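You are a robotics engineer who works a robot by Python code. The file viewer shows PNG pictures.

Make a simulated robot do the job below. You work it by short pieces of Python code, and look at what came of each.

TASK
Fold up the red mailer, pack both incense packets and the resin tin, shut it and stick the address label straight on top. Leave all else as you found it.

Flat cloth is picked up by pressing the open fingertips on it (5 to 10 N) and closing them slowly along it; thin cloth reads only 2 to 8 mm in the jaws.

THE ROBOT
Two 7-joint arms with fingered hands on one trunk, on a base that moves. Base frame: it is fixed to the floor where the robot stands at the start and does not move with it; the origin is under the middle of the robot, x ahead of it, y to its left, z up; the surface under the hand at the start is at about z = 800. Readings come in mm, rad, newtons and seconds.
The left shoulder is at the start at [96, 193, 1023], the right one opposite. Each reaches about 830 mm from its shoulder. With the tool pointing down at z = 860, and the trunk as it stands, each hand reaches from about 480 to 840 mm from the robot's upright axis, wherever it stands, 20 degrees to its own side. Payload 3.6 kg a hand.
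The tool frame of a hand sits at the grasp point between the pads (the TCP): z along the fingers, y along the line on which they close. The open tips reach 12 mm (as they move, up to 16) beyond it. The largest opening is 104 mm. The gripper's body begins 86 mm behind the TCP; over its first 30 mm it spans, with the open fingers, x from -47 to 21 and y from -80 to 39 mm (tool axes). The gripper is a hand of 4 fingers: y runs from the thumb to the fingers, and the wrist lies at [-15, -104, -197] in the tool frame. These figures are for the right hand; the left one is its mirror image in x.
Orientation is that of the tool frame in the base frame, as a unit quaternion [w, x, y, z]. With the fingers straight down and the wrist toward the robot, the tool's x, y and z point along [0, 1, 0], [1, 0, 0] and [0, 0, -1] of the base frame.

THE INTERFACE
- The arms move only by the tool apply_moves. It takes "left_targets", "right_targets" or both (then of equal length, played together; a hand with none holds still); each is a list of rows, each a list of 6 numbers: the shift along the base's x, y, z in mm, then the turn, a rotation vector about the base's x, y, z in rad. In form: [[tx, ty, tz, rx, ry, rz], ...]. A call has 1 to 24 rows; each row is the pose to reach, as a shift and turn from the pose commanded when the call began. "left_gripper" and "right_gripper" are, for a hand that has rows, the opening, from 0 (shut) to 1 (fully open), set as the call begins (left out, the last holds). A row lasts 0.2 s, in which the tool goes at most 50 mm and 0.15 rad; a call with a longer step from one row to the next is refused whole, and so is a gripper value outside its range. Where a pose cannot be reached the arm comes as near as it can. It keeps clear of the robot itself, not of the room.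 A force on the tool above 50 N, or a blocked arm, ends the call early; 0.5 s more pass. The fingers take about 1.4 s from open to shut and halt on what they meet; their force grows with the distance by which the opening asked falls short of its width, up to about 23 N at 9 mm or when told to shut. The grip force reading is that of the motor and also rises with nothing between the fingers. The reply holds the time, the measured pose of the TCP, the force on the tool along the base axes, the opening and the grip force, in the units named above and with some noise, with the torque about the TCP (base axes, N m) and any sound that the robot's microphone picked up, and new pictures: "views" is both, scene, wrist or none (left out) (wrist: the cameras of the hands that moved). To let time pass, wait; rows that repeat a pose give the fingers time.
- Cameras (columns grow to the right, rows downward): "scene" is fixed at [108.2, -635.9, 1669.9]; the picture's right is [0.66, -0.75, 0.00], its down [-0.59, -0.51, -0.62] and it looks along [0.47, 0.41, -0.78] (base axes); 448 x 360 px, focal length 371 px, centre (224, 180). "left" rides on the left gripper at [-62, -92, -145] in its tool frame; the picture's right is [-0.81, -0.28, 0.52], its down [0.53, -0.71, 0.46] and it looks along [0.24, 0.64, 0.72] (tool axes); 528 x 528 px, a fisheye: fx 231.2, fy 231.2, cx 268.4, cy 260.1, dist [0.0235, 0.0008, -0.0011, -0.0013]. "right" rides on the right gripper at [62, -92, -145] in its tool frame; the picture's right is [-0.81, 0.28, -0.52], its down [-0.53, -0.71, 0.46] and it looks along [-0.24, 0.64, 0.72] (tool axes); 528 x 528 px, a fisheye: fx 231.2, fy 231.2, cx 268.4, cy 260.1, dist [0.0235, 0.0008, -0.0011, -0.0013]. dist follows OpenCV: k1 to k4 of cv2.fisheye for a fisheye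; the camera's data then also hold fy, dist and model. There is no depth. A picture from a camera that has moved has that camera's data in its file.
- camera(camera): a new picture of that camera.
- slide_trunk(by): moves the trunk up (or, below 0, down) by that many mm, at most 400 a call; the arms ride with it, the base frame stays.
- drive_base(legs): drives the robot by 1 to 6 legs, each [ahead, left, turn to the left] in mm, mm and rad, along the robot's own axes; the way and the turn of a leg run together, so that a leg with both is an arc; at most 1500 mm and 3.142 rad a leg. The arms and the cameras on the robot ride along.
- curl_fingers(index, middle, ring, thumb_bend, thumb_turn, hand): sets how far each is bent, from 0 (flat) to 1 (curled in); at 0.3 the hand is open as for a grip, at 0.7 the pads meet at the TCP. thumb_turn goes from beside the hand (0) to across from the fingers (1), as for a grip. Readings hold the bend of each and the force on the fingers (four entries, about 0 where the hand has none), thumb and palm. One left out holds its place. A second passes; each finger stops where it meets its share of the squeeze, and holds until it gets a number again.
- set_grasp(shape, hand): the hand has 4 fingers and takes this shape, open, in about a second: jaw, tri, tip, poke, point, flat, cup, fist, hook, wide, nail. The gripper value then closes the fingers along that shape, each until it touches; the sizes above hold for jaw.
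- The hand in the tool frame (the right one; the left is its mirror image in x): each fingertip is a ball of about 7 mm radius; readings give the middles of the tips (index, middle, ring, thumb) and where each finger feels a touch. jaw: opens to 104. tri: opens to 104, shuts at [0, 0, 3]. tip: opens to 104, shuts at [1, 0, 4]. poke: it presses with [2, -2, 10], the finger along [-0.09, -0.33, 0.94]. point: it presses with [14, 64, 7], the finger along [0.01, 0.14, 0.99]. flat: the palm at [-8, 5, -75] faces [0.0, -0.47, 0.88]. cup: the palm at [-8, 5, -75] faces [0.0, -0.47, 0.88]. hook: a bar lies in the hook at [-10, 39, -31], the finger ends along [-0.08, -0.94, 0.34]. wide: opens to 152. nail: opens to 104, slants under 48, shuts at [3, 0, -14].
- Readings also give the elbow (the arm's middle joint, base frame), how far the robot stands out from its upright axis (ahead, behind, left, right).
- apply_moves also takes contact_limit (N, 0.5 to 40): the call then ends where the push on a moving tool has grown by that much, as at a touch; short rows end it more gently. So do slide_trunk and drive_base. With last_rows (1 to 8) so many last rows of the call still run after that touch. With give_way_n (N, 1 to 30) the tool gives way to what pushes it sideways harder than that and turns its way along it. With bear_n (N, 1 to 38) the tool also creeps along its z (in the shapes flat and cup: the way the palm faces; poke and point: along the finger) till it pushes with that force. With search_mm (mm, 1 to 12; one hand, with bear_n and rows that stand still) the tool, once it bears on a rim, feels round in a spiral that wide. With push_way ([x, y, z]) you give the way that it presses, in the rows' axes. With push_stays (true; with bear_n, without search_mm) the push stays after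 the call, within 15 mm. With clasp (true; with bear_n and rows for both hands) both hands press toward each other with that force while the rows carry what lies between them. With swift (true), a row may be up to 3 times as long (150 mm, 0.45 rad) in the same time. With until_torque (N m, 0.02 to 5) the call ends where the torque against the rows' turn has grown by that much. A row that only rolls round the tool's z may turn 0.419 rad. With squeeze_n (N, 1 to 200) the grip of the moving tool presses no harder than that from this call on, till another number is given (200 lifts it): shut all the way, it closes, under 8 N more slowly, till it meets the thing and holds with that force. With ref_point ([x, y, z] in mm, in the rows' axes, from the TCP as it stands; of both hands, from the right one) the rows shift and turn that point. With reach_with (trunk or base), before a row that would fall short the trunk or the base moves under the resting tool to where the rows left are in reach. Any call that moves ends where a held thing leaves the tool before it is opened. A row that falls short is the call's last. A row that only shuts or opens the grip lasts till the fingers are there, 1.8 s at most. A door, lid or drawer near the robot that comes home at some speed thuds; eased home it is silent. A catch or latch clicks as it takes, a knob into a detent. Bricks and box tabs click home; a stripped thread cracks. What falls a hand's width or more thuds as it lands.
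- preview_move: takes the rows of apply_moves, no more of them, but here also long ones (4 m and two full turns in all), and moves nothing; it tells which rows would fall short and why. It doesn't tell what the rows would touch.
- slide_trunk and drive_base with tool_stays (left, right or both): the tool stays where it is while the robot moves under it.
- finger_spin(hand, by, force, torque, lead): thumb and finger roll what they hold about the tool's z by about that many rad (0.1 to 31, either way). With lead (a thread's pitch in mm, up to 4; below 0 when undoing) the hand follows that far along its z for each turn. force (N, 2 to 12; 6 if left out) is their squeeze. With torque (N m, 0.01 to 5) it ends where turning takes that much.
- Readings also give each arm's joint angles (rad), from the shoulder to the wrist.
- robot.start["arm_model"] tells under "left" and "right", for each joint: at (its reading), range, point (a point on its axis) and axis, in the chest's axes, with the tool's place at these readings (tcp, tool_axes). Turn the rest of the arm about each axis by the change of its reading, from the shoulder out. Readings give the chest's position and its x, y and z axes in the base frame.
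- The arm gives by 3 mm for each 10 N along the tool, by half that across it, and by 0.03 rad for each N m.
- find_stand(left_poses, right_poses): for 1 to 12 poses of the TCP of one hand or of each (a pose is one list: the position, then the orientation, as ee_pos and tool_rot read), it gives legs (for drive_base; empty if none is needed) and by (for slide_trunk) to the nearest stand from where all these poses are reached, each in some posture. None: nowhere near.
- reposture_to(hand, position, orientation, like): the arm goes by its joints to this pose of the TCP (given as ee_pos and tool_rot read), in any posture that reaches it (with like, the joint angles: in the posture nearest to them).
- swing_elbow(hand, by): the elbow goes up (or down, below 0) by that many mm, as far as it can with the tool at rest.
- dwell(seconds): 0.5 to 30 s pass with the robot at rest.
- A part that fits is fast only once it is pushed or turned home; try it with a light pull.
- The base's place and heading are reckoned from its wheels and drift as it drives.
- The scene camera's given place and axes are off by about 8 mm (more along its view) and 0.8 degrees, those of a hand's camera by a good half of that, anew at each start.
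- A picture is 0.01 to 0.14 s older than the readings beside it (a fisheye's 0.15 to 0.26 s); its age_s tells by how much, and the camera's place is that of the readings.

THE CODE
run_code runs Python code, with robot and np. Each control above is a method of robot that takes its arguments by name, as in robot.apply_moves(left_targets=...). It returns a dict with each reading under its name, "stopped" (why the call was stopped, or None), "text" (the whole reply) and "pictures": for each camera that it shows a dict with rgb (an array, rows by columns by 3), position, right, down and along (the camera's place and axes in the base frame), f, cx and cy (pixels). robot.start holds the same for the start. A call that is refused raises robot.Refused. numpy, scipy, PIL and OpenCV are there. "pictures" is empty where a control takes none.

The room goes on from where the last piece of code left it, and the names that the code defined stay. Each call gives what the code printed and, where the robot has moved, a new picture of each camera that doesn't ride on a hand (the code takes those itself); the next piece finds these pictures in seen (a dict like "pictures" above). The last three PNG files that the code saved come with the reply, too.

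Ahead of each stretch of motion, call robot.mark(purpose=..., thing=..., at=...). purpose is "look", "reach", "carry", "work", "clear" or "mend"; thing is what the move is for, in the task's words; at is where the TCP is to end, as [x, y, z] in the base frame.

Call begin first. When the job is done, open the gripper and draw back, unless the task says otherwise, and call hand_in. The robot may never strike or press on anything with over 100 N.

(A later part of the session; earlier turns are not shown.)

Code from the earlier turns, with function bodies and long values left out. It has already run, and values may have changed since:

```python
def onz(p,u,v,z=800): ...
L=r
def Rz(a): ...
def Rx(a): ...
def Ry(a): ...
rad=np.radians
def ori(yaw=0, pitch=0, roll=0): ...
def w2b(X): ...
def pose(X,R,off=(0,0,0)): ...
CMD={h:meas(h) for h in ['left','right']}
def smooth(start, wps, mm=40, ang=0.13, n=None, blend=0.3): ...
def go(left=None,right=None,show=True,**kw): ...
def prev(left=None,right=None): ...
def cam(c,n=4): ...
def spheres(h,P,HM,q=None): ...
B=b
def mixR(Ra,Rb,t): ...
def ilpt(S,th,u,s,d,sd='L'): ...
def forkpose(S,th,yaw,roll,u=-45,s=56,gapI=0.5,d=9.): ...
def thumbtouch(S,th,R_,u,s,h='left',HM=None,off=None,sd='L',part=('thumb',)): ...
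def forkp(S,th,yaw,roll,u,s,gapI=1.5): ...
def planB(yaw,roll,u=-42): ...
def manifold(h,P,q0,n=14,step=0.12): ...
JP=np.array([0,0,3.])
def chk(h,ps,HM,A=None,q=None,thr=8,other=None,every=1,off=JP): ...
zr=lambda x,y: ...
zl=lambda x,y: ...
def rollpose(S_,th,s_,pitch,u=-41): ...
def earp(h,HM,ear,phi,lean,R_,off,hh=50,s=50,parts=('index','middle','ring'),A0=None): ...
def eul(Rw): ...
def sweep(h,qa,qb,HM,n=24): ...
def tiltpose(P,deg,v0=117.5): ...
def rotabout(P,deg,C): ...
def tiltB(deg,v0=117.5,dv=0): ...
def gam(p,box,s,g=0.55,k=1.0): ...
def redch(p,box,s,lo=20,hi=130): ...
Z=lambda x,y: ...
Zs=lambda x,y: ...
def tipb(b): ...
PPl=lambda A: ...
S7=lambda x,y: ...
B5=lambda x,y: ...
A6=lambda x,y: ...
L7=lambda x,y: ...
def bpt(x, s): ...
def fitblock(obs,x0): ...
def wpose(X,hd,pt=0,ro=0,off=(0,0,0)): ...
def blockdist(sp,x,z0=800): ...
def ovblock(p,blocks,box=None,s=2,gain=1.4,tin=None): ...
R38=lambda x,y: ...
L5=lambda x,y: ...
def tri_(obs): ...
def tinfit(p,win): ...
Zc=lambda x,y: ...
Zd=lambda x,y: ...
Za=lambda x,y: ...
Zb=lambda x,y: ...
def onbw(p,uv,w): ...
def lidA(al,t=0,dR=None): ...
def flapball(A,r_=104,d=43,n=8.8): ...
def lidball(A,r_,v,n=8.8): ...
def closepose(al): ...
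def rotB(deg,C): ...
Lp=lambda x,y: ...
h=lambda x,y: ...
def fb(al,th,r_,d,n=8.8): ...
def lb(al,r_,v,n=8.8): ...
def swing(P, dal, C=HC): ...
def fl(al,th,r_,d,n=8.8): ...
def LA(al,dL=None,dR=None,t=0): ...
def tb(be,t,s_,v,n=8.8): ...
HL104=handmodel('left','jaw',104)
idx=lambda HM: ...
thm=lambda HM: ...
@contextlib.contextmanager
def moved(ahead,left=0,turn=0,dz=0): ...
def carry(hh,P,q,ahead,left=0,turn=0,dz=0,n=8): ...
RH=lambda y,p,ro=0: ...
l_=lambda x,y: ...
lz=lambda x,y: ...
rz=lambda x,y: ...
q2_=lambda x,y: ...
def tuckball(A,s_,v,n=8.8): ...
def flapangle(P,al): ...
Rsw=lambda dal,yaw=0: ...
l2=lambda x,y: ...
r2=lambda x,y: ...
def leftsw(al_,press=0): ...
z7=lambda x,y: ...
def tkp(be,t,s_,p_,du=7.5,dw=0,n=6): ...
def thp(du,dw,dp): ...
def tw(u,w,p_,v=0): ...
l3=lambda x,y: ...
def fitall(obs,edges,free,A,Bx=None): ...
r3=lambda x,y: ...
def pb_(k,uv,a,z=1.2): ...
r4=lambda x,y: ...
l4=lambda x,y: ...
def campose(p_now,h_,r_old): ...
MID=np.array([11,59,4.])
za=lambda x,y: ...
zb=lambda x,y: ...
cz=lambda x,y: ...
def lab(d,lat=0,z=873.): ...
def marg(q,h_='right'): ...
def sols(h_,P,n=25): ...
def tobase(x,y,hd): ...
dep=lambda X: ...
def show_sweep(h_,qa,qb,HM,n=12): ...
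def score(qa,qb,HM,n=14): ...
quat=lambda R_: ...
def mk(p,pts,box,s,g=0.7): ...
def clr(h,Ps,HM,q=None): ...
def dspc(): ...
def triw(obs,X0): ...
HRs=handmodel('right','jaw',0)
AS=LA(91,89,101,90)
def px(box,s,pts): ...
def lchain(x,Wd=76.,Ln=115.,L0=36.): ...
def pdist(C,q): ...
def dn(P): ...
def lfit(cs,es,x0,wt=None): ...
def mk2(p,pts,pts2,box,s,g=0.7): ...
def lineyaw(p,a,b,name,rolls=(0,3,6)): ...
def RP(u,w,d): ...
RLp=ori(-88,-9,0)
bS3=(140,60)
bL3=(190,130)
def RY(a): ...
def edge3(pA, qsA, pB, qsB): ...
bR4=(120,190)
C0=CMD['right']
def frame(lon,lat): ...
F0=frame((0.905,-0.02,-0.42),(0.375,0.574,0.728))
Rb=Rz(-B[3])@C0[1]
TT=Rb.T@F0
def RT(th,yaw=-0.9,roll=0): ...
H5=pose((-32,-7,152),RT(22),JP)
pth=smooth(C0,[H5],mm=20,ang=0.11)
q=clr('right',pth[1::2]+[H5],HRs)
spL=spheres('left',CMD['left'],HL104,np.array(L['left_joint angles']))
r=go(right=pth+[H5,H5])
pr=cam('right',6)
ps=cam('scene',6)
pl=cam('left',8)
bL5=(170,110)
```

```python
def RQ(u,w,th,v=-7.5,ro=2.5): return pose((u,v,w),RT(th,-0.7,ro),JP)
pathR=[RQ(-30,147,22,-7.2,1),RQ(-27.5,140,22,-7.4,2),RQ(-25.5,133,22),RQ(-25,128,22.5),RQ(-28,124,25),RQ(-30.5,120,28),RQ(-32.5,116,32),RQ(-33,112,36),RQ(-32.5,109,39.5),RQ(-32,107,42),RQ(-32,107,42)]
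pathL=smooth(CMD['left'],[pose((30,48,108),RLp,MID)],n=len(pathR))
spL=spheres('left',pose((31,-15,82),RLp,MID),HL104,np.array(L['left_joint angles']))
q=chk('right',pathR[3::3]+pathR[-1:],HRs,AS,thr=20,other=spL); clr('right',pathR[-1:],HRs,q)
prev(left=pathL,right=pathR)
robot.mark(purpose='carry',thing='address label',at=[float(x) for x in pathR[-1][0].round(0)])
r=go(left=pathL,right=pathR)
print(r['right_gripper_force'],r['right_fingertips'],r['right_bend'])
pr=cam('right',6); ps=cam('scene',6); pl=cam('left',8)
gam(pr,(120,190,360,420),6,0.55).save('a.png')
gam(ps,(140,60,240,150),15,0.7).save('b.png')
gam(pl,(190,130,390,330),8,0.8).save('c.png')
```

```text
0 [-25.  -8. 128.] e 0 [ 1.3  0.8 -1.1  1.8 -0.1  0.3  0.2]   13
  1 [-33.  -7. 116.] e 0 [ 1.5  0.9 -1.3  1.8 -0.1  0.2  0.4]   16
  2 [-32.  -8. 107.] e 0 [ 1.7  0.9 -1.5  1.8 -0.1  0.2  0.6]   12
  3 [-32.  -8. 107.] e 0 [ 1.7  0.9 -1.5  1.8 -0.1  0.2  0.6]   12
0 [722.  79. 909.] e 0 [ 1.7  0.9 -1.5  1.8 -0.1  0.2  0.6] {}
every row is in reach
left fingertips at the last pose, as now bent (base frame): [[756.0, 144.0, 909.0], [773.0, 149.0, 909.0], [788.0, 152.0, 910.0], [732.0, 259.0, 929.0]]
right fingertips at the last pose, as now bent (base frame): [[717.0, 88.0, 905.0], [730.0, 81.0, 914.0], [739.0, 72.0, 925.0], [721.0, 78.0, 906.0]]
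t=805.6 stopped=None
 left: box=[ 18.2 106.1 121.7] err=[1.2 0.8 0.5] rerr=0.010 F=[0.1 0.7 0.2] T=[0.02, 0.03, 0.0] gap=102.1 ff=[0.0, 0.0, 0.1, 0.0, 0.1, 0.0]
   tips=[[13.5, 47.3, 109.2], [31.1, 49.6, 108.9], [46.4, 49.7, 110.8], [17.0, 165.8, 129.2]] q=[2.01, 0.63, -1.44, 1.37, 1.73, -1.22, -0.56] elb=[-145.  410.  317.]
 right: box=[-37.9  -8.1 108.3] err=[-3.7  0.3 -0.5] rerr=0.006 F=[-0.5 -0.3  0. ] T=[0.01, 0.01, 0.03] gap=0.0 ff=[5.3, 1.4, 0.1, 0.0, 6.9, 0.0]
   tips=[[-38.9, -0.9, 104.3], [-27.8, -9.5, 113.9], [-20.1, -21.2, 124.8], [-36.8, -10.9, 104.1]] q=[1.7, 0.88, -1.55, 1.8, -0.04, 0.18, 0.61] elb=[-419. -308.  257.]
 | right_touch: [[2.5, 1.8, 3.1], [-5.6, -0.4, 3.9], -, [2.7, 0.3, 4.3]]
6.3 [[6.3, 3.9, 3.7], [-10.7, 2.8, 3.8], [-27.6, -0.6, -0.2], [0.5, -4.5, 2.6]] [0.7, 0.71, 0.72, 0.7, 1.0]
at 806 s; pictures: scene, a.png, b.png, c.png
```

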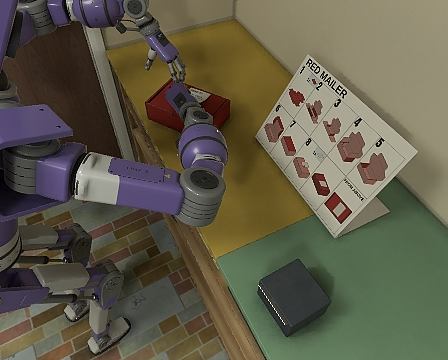

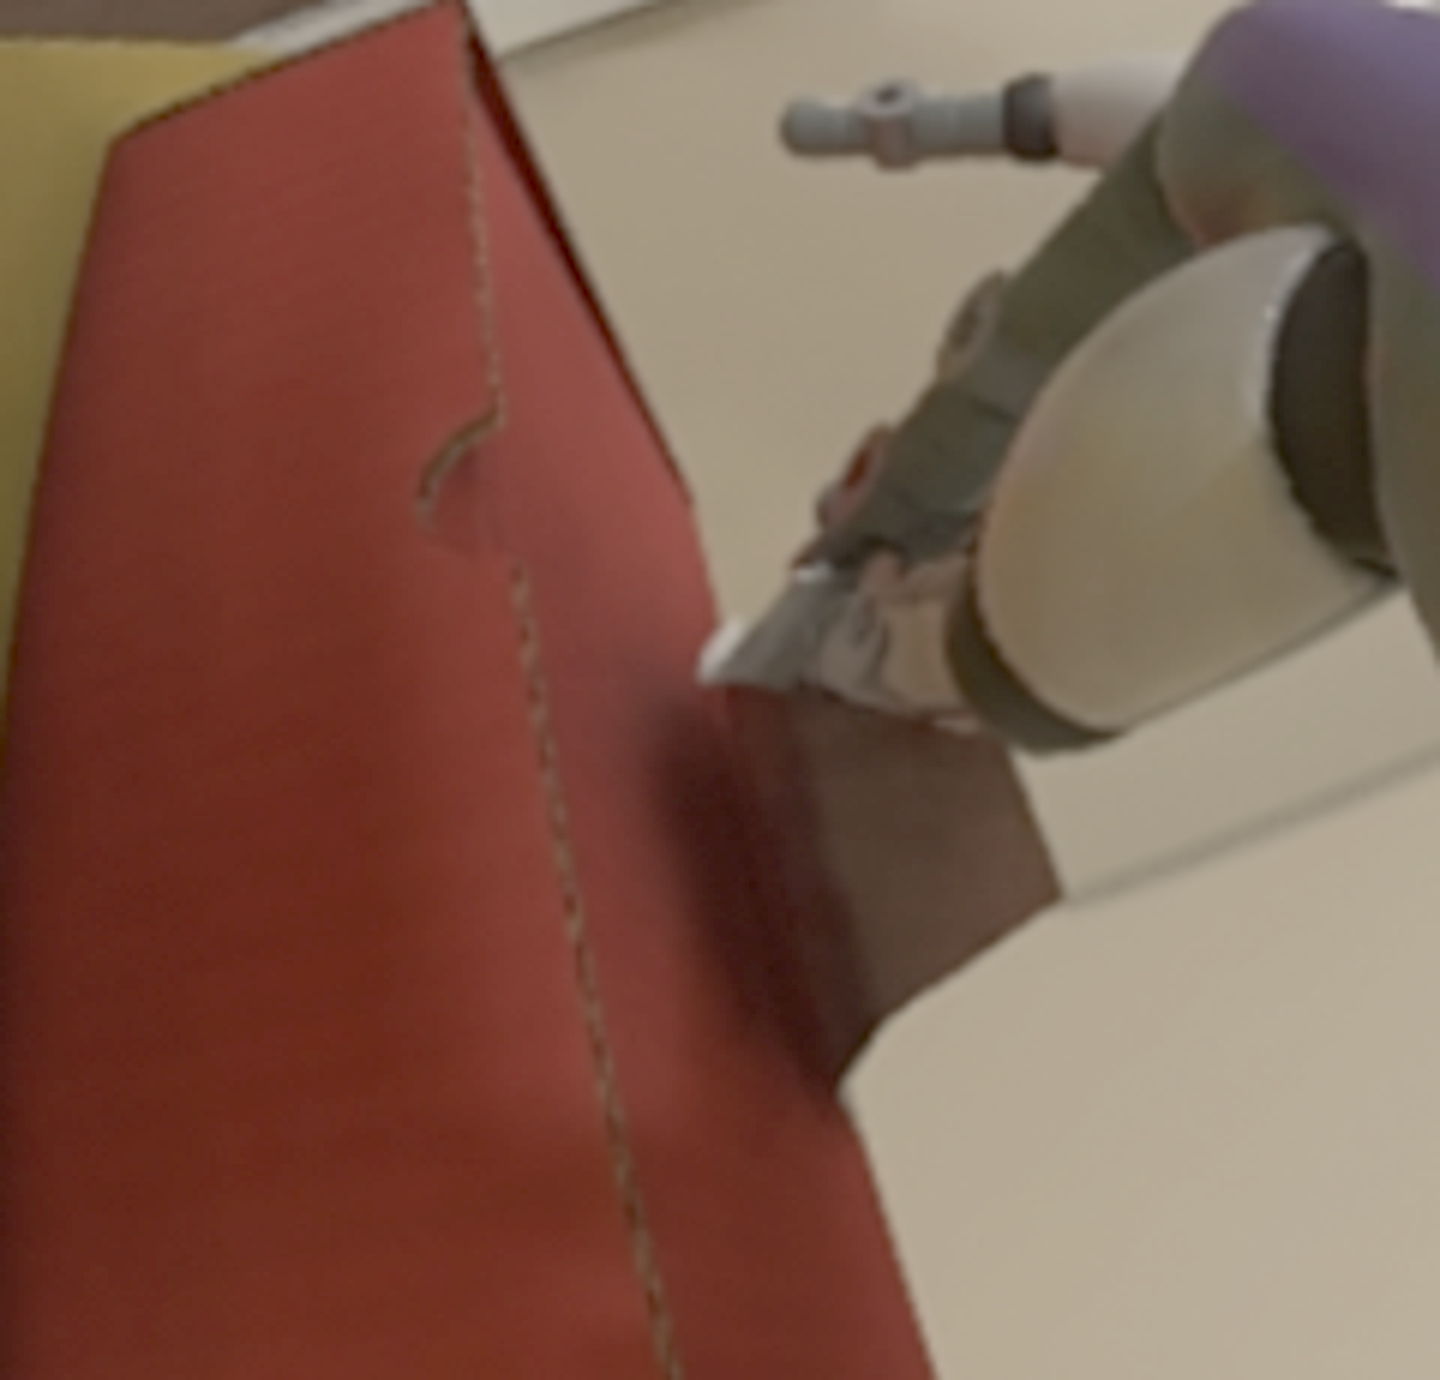

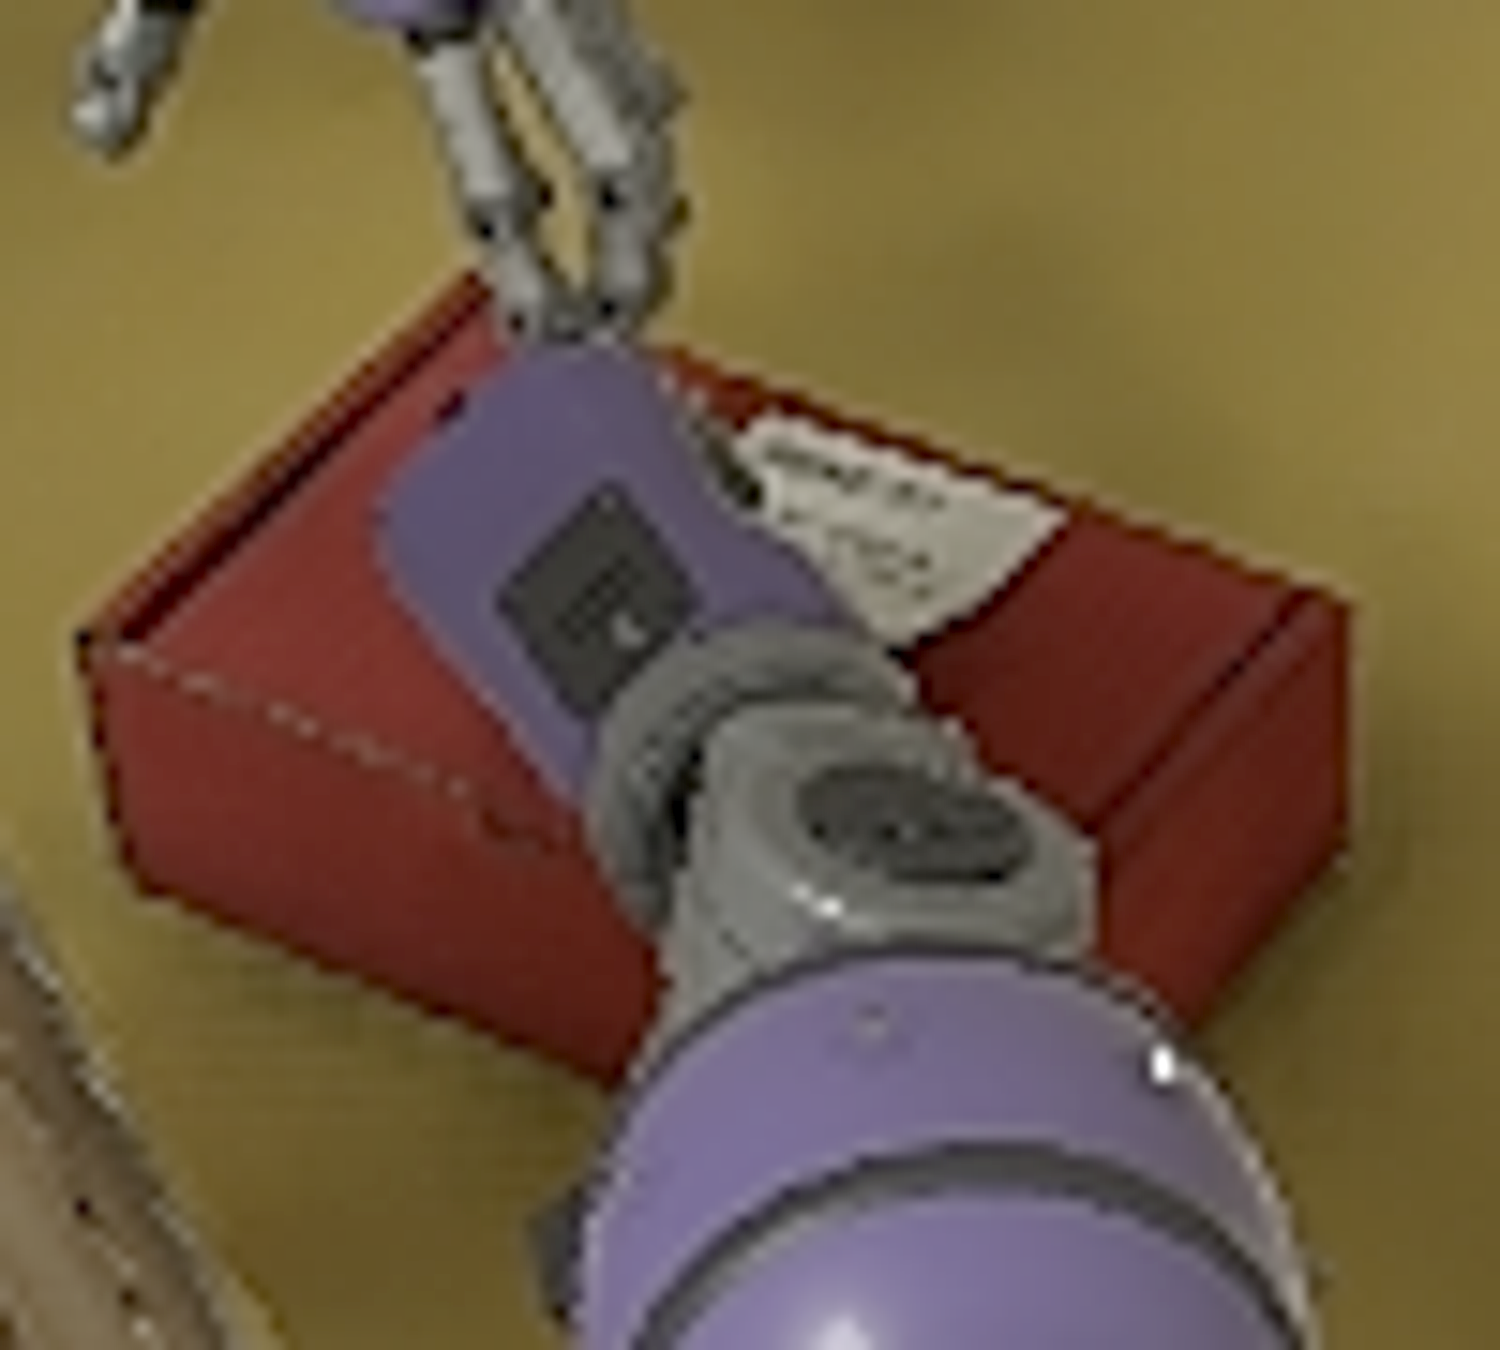

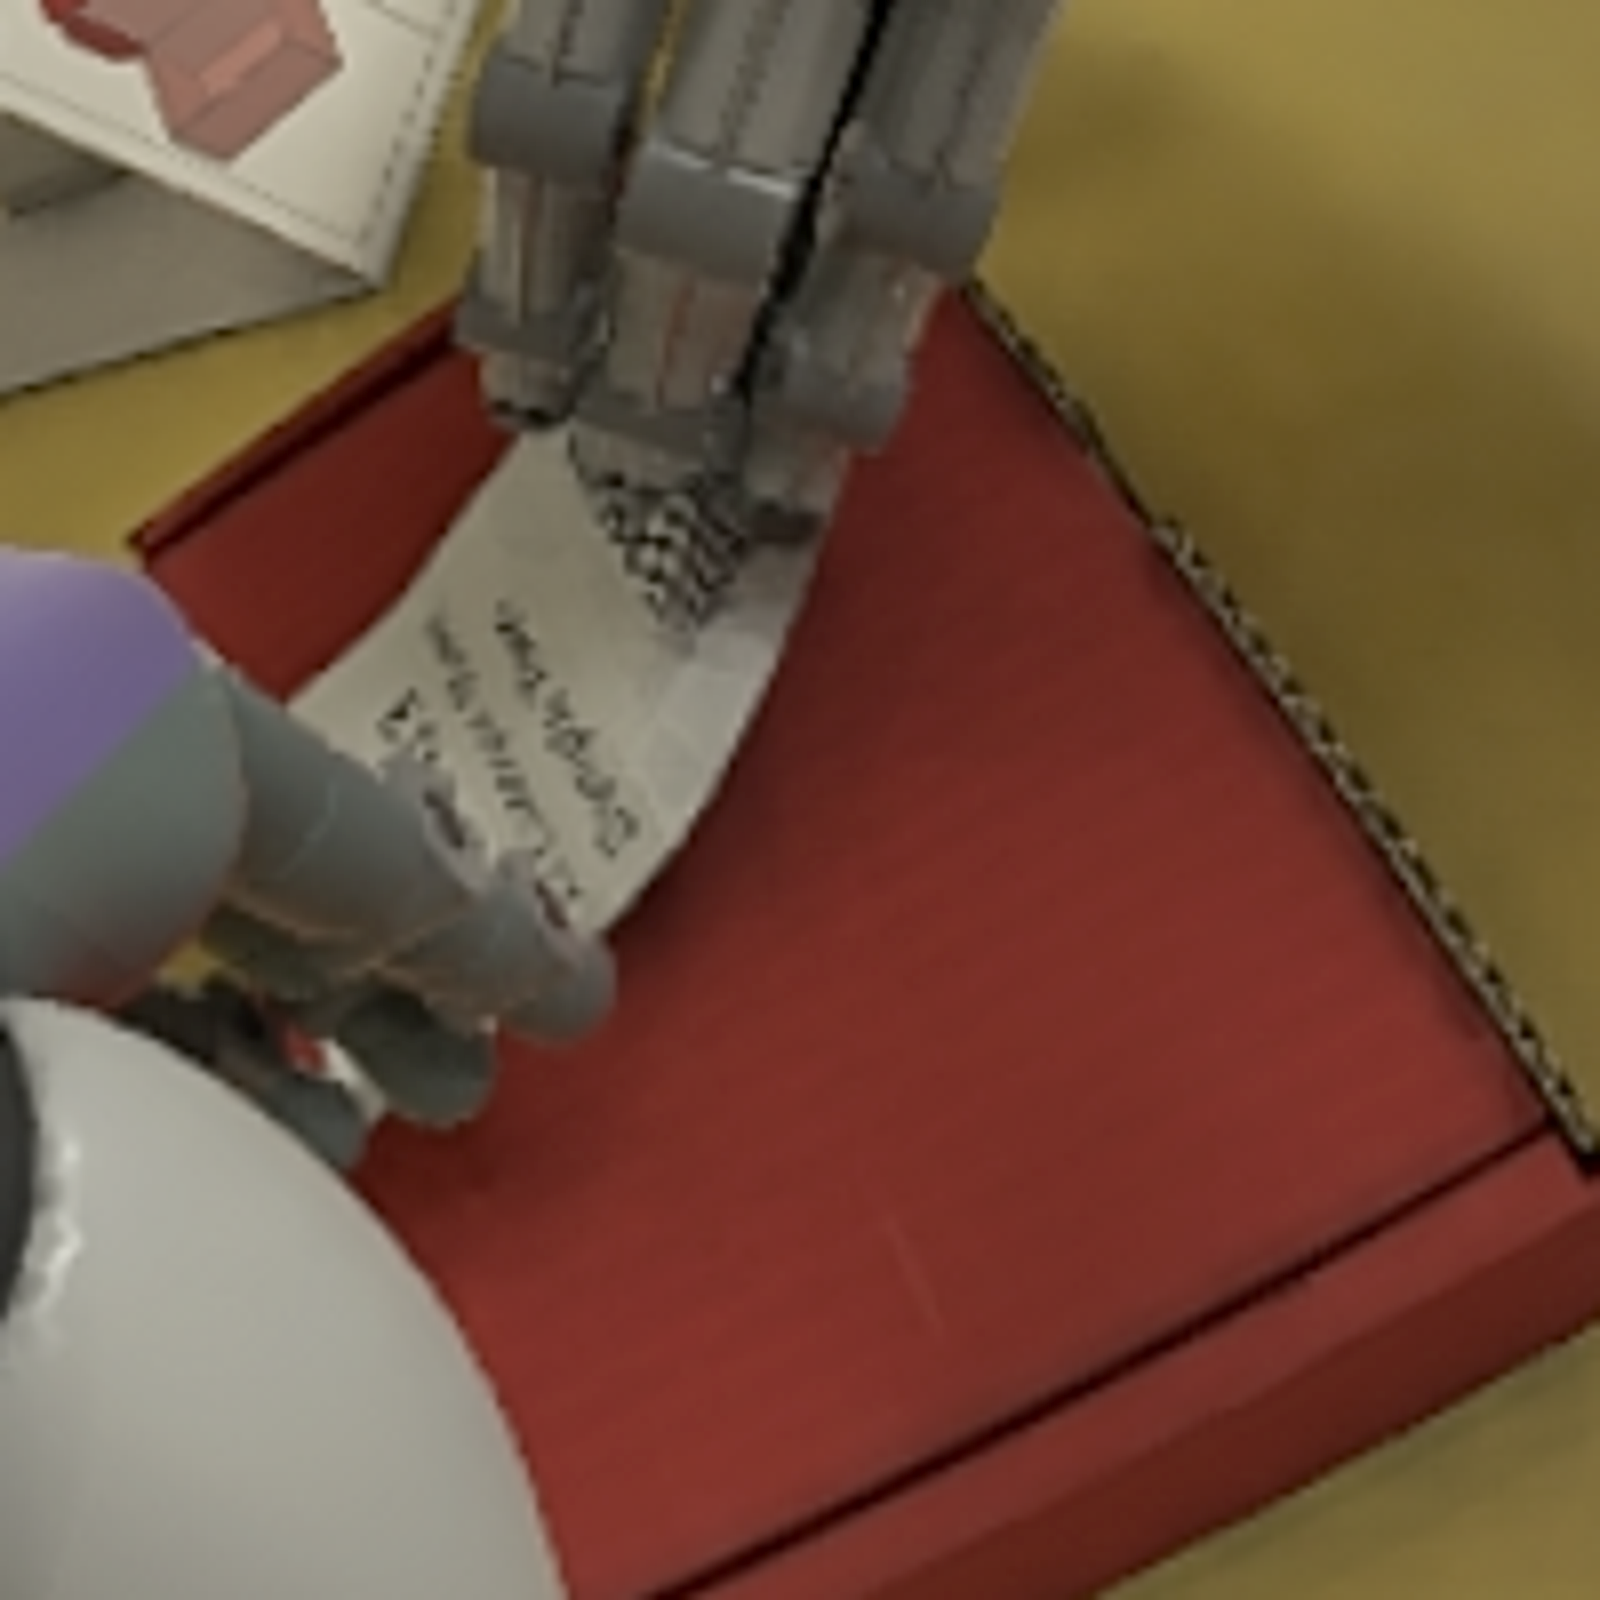

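```python
from scipy.ndimage import map_coordinates
def edgefit(p,a,b,ch=lambda im:im[...,2],half=2.0,n=40,sign=0):
    # sub-pixel edge between image points a and b; returns two points on the fitted line
    im=ch(p['rgb'].astype(float)); a=np.array(a,float); b=np.array(b,float); d=(b-a)/np.linalg.norm(b-a); nn=np.array([-d[1],d[0]]); ts=np.linspace(0,1,n); ss=np.linspace(-half,half,41); P=[]
    for t in ts:
        Q=a+(b-a)*t+ss[:,None]*nn; g=np.gradient(map_coordinates(im,[Q[:,1],Q[:,0]],order=3,mode='nearest'))
        g=np.abs(g) if sign==0 else np.maximum(sign*g,0); w=np.maximum(g-0.4*g.max(),0); P.append(a+(b-a)*t+nn*(ss*w).sum()/(w.sum()+1e-9))
    return np.array(P)
def planline(p,P,w):
    X=np.array([w2b(onz(p,*q,800+w)) for q in P])[:,:2]; c=X.mean(0); _,_,V=np.linalg.svd(X-c); d=V[0]
    ang=(np.degrees(np.arctan2(d[1],d[0]))+45)%90-45
    return c.round(1),round(float(ang),2),round(float(np.std((X-c)@V[1])),2)
ps=cam('scene',16)
print('label far',planline(ps,edgefit(ps,*px(bS3,15,[(790,420),(1040,505)]),half=1.5),74))
print('box back L',planline(ps,edgefit(ps,*px(bS3,15,[(680,352),(1300,583)]),ch=lambda im:im[...,1]-im[...,0],half=1.5),74))
print('FR',w2b(onz(ps,*px(bS3,15,[(1072,516)])[0],874)).round(1),'FL',w2b(onz(ps,*px(bS3,15,[(772,412)])[0],874)).round(1))
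for nm,a,b in [('text4',(620,850),(500,610)),('text3',(570,895),(430,625))]:
    lineyaw(pl,*px(bL3,8,[a,b]),nm,(-2,0,2))
lineyaw(pl,*px(bL3,8,[(1550,1115),(965,290)]),'box front inner',(0,))
print('right edge',edge3(pl,px(bL3,8,[(290,700),(340,660),(400,600),(450,525)]),ps,px(bS3,15,[(1072,516),(1020,565),(975,605),(905,650)])))
```

```text
label far (array([ 64.9, -10.6]), 3.54, 0.89)
box back L (array([ 70.3, -25.8]), -0.82, 2.12)
FR [ 66.  -50.3  74. ] FL [64.4 26.5 74. ]
text4 [-0.97 -0.03 -0.23] [1.4, 1.8, 2.3]
text3 [-0.97 -0.06 -0.25] [3.3, 3.8, 4.3]
box front inner [-0.99  0.02  0.15] [-0.9]
right edge [[47.7, -50.2, 75.5, 0.0], [36.8, -49.8, 76.5, 0.1], [23.0, -50.3, 79.0, 0.1], [9.3, -52.2, 84.0, -0.1]]
at 806 s; pictures: none, as the robot has not moved
```

```python
def RQ2(t): return pose((-32-8.5*t,-7.5+1.4*t,107),RT(42,-0.7-2.6*t,2.5),JP)
pathR=[RQ2(t) for t in (0.15,0.35,0.55,0.75,0.92,1,1)]
pathL=smooth(CMD['left'],[pose((34,10,106),RLp,MID),pose((35,-13,97),RLp,MID)],n=6); pathL+=pathL[-1:]
r=go(left=pathL,right=pathR)
pr=cam('right',6); ps=cam('scene',16); pl=cam('left',8)
gam(ps,(170,70,230,115),28,0.7).save('b.png')
gam(pl,(190,130,390,330),8,0.8).save('c.png')
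```

```text
t=807.5 stopped=None
 left: box=[ 22.6  42.7 110.7] err=[ 0.6 -1.6  0.5] rerr=0.012 F=[-0.1 -0.1  0.8] T=[-0.01, -0.01, -0.01] gap=102.1 ff=[0.0, 0.0, 0.0, 0.0, 0.1, 0.0]
   tips=[[17.8, -16.1, 98.2], [35.3, -13.8, 97.9], [50.6, -13.7, 99.7], [21.4, 102.4, 118.3]] q=[1.99, 0.44, -1.44, 1.19, 1.7, -1.2, -0.55] elb=[-133.  348.  308.]
 right: box=[-45.3  -6.4 109.6] err=[-2.6  0.5  0.8] rerr=0.007 F=[-1.1  0.4  0.4] T=[-0.01, 0.02, 0.04] gap=0.0 ff=[5.3, 1.4, 0.0, 0.0, 7.0, 0.1]
   tips=[[-46.0, 0.8, 105.6], [-35.3, -8.2, 115.2], [-28.1, -20.2, 126.1], [-44.3, -9.3, 105.4]] q=[1.66, 0.9, -1.52, 1.87, -0.04, 0.09, 0.59] elb=[-431. -312.  247.]
 | right_touch: [[3.5, 1.3, 2.3], [-6.0, -0.5, 3.5], -, [1.9, 0.2, 3.9]]
at 807 s; pictures: scene, b.png, c.png
```

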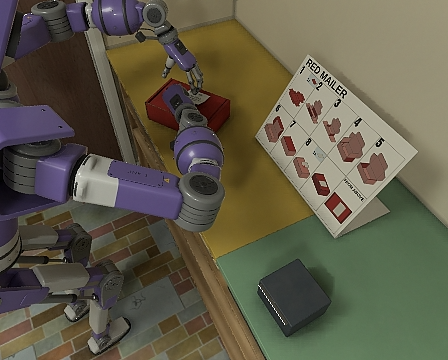

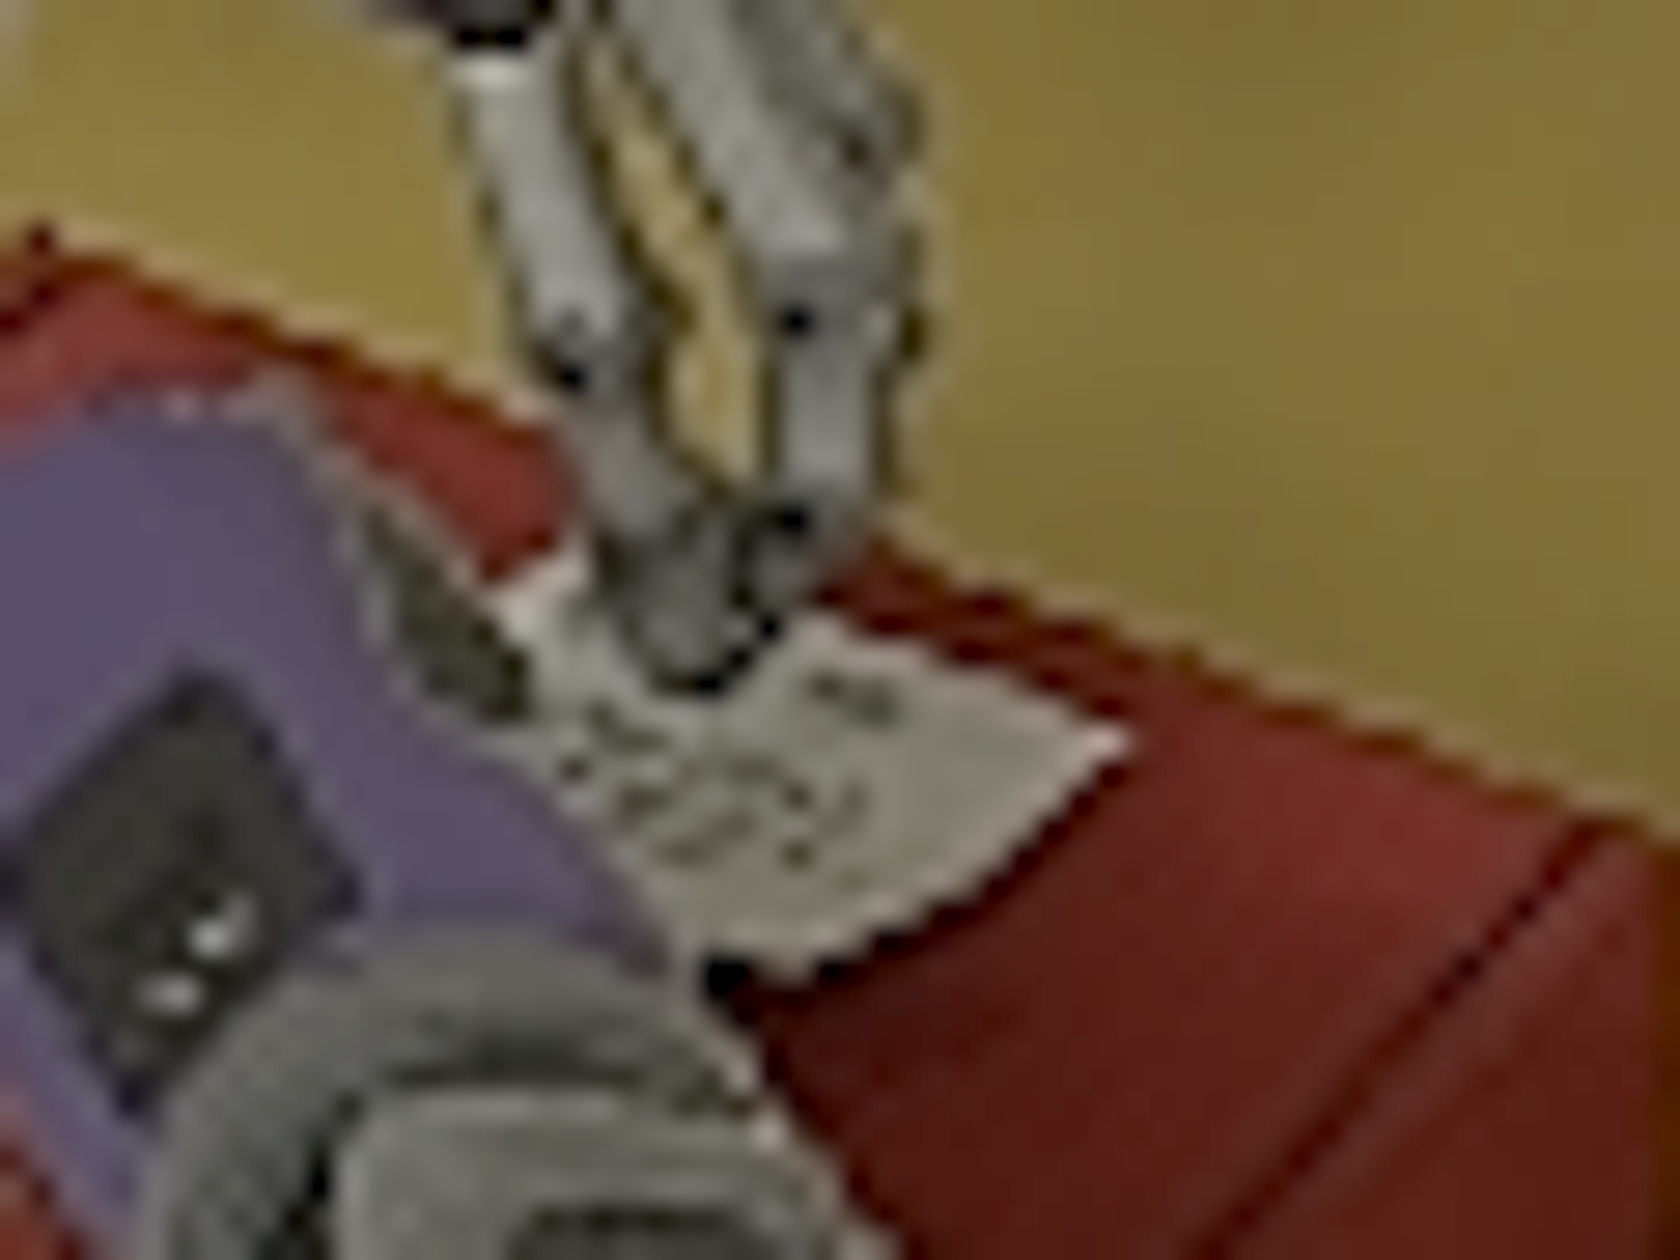

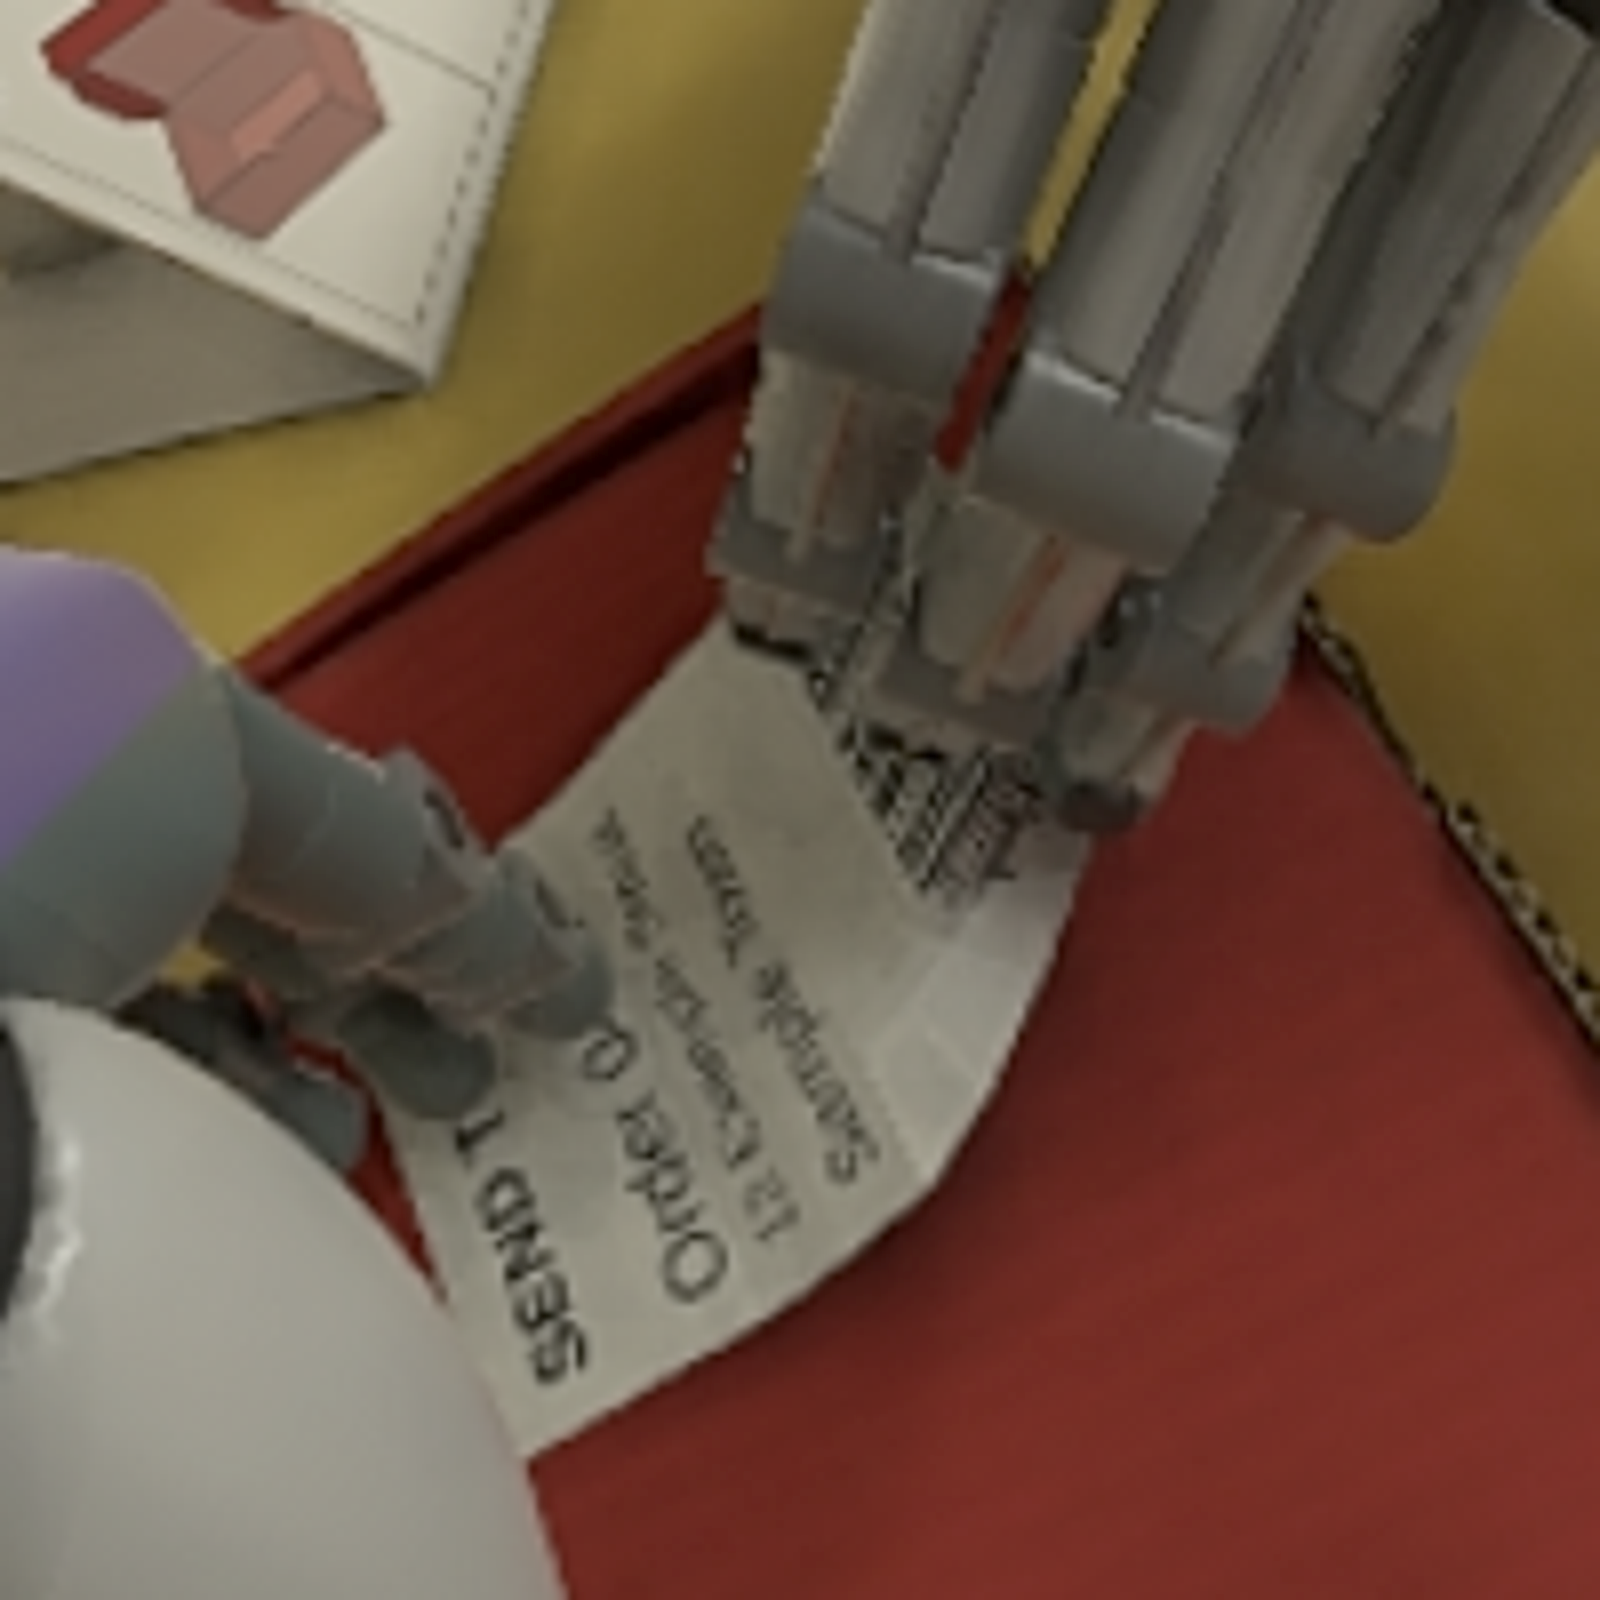

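```python
pl=cam('left',16)
G_=lambda im:im[...,1]
print('label far',planline(pl,edgefit(pl,*px(bL3,8,[(388,1130),(440,1280)]),ch=G_,half=2),74.5))
print('label left',planline(pl,edgefit(pl,*px(bL3,8,[(545,1447),(740,1338)]),ch=G_,half=2),75))
print('label left2',planline(pl,edgefit(pl,*px(bL3,8,[(545,1447),(660,1383)]),ch=G_,half=2),75))
print('SEND',planline(pl,np.array(px(bL3,8,[(590,1365),(495,1125)])),75),'SEND top',planline(pl,np.array(px(bL3,8,[(540,1385),(455,1140)])),75))
print('box front',planline(pl,edgefit(pl,*px(bL3,8,[(1320,600),(1598,988)]),ch=G_,half=2.5),73))
print('box right',planline(pl,edgefit(pl,*px(bL3,8,[(250,655),(755,307)]),ch=G_,half=2.5),75))
print('scene far',planline(ps,edgefit(ps,*px((170,70),28,[(830,618),(1110,728)]),half=1.5),74), w2b(onz(ps,*px((170,70),28,[(1140,742)])[0],874)).round(1))
gam(pl,(150,120,480,450),5,0.8).save('a.png')
```

```text
label far (array([ 52.6, -13.8]), -1.21, 0.29)
label left (array([32.7, 23.4]), 1.36, 0.14)
label left2 (array([38.1, 23.5]), 1.7, 0.12)
SEND (array([37.7,  0.2]), 1.17, 0.0) SEND top (array([44. , -0.9]), -0.45, 0.0)
box front (array([-77.2,  10.4]), -0.73, 0.57)
box right (array([   2.6, -114.9]), -0.86, 0.19)
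scene far (array([ 55.9, -30. ]), 0.79, 0.77) [ 55.3 -53.7  74. ]
at 807 s; pictures: a.png
```

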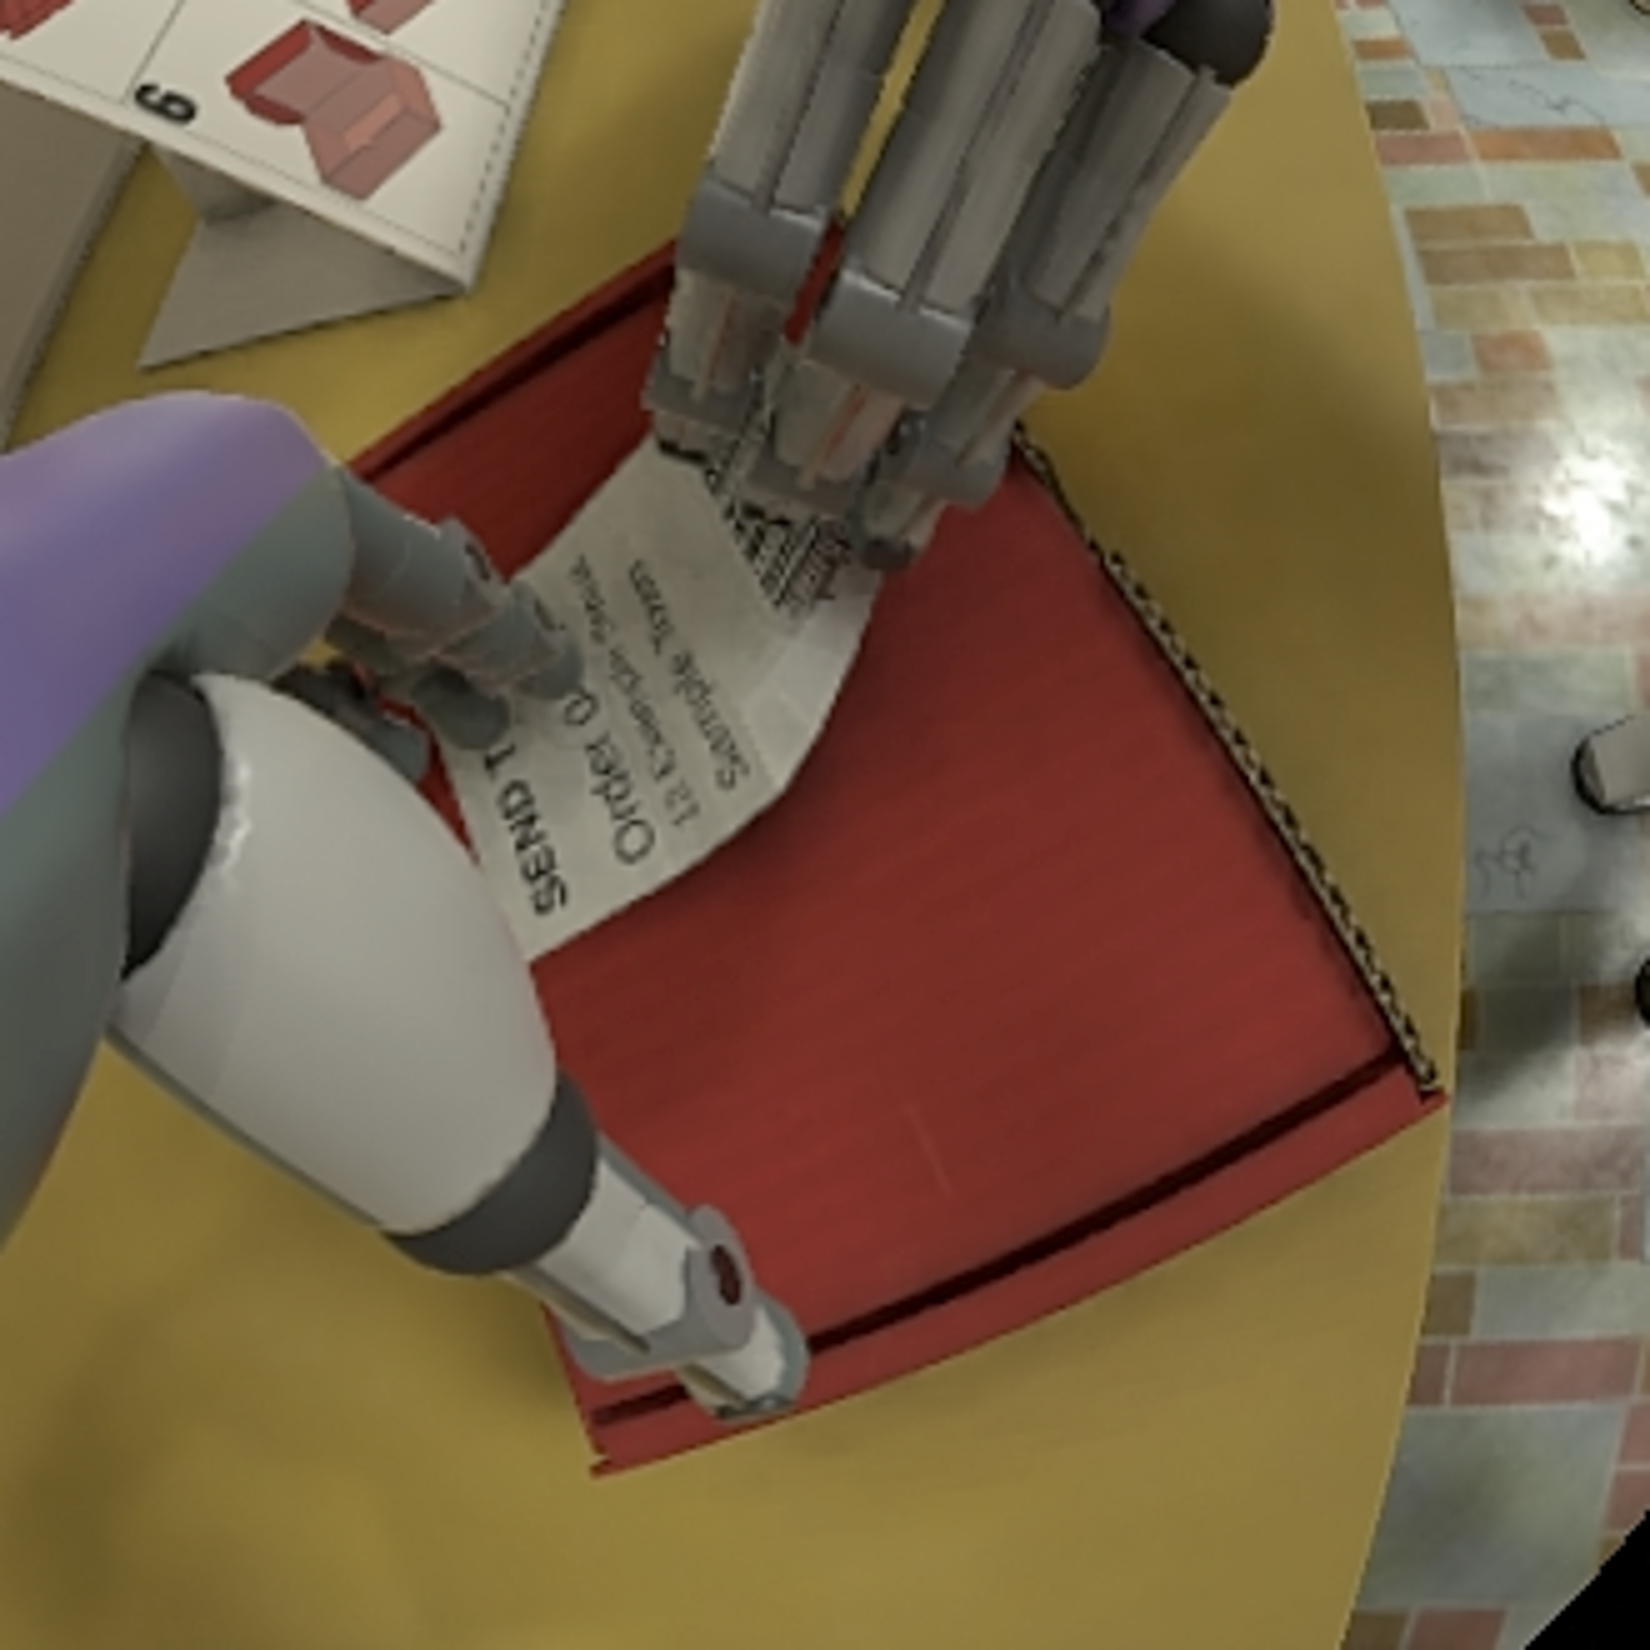

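```python
RLp2=ori(-89,-9,-2)
def RQ3(t): return pose((-40.5+2.0*t,-6.1,107-2*t),RT(42,-3.3,2.5),JP)
pathL=[pose(X,mixR(RLp,RLp2,t) if False else RLp2,MID) for X,t in [((34,-13.3,94),0),((32.5,-13.6,90.5),0),((31.5,-14,87),0),((31,-14,84.5),0)]]
robot.mark(purpose='work',thing='address label',at=[float(x) for x in pose((31,-14,80),RLp2,MID)[0].round(0)])
r=go(left=pathL,right=[RQ3(t) for t in (0.1,0.4,0.75,1)],show=False)
r=go(left=[CMD['left']]*7,bear_n=8,push_stays=True)
pr=cam('right',6); ps=cam('scene',8); pl=cam('left',12)
gam(pl,(150,120,480,450),5,0.8).save('a.png')
gam(pr,(120,190,360,420),5,0.55).save('b.png')
```

```text
t=810.3 stopped=None
 left: box=[19.6 43.6 94.4] err=[0. 0. 0.] rerr=0.000 F=[-1.2  0.7  7.8] T=[-0.5, -0.24, -0.07] gap=101.7 ff=[0.1, 9.0, 0.0, 0.0, 0.0, 0.1]
   tips=[[13.6, -15.4, 83.3], [31.1, -13.7, 81.3], [46.5, -13.4, 83.8], [19.5, 103.5, 100.7]] q=[1.97, 0.44, -1.45, 1.17, 1.74, -1.18, -0.59] elb=[-134.  346.  303.]
 right: box=[-44.9  -5.4 107.7] err=[-4.1  1.4  0.9] rerr=0.007 F=[ 0.8 -1.3 -0.4] T=[0.03, 0.01, 0.0] gap=0.0 ff=[5.2, 1.2, 0.1, 0.0, 6.4, 0.0]
   tips=[[-45.5, 1.8, 103.7], [-34.8, -7.3, 113.3], [-27.6, -19.3, 124.2], [-44.4, -8.6, 105.0]] q=[1.66, 0.89, -1.52, 1.86, -0.04, 0.09, 0.59] elb=[-430. -312.  245.]
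 | left_mean force: [-0.73, 0.21, 5.36]
 | left_still pressing with: 8
 | left_touch: [-, [15.7, 61.1, 11.3], -, -]
 | right_mean force: [0.75, 0.03, -0.42]
 | right_touch: [[3.3, 1.1, 2.3], [-6.3, 0.0, 3.9], -, [2.0, 0.1, 3.0]]
at 810 s; pictures: scene, a.png, b.png
```

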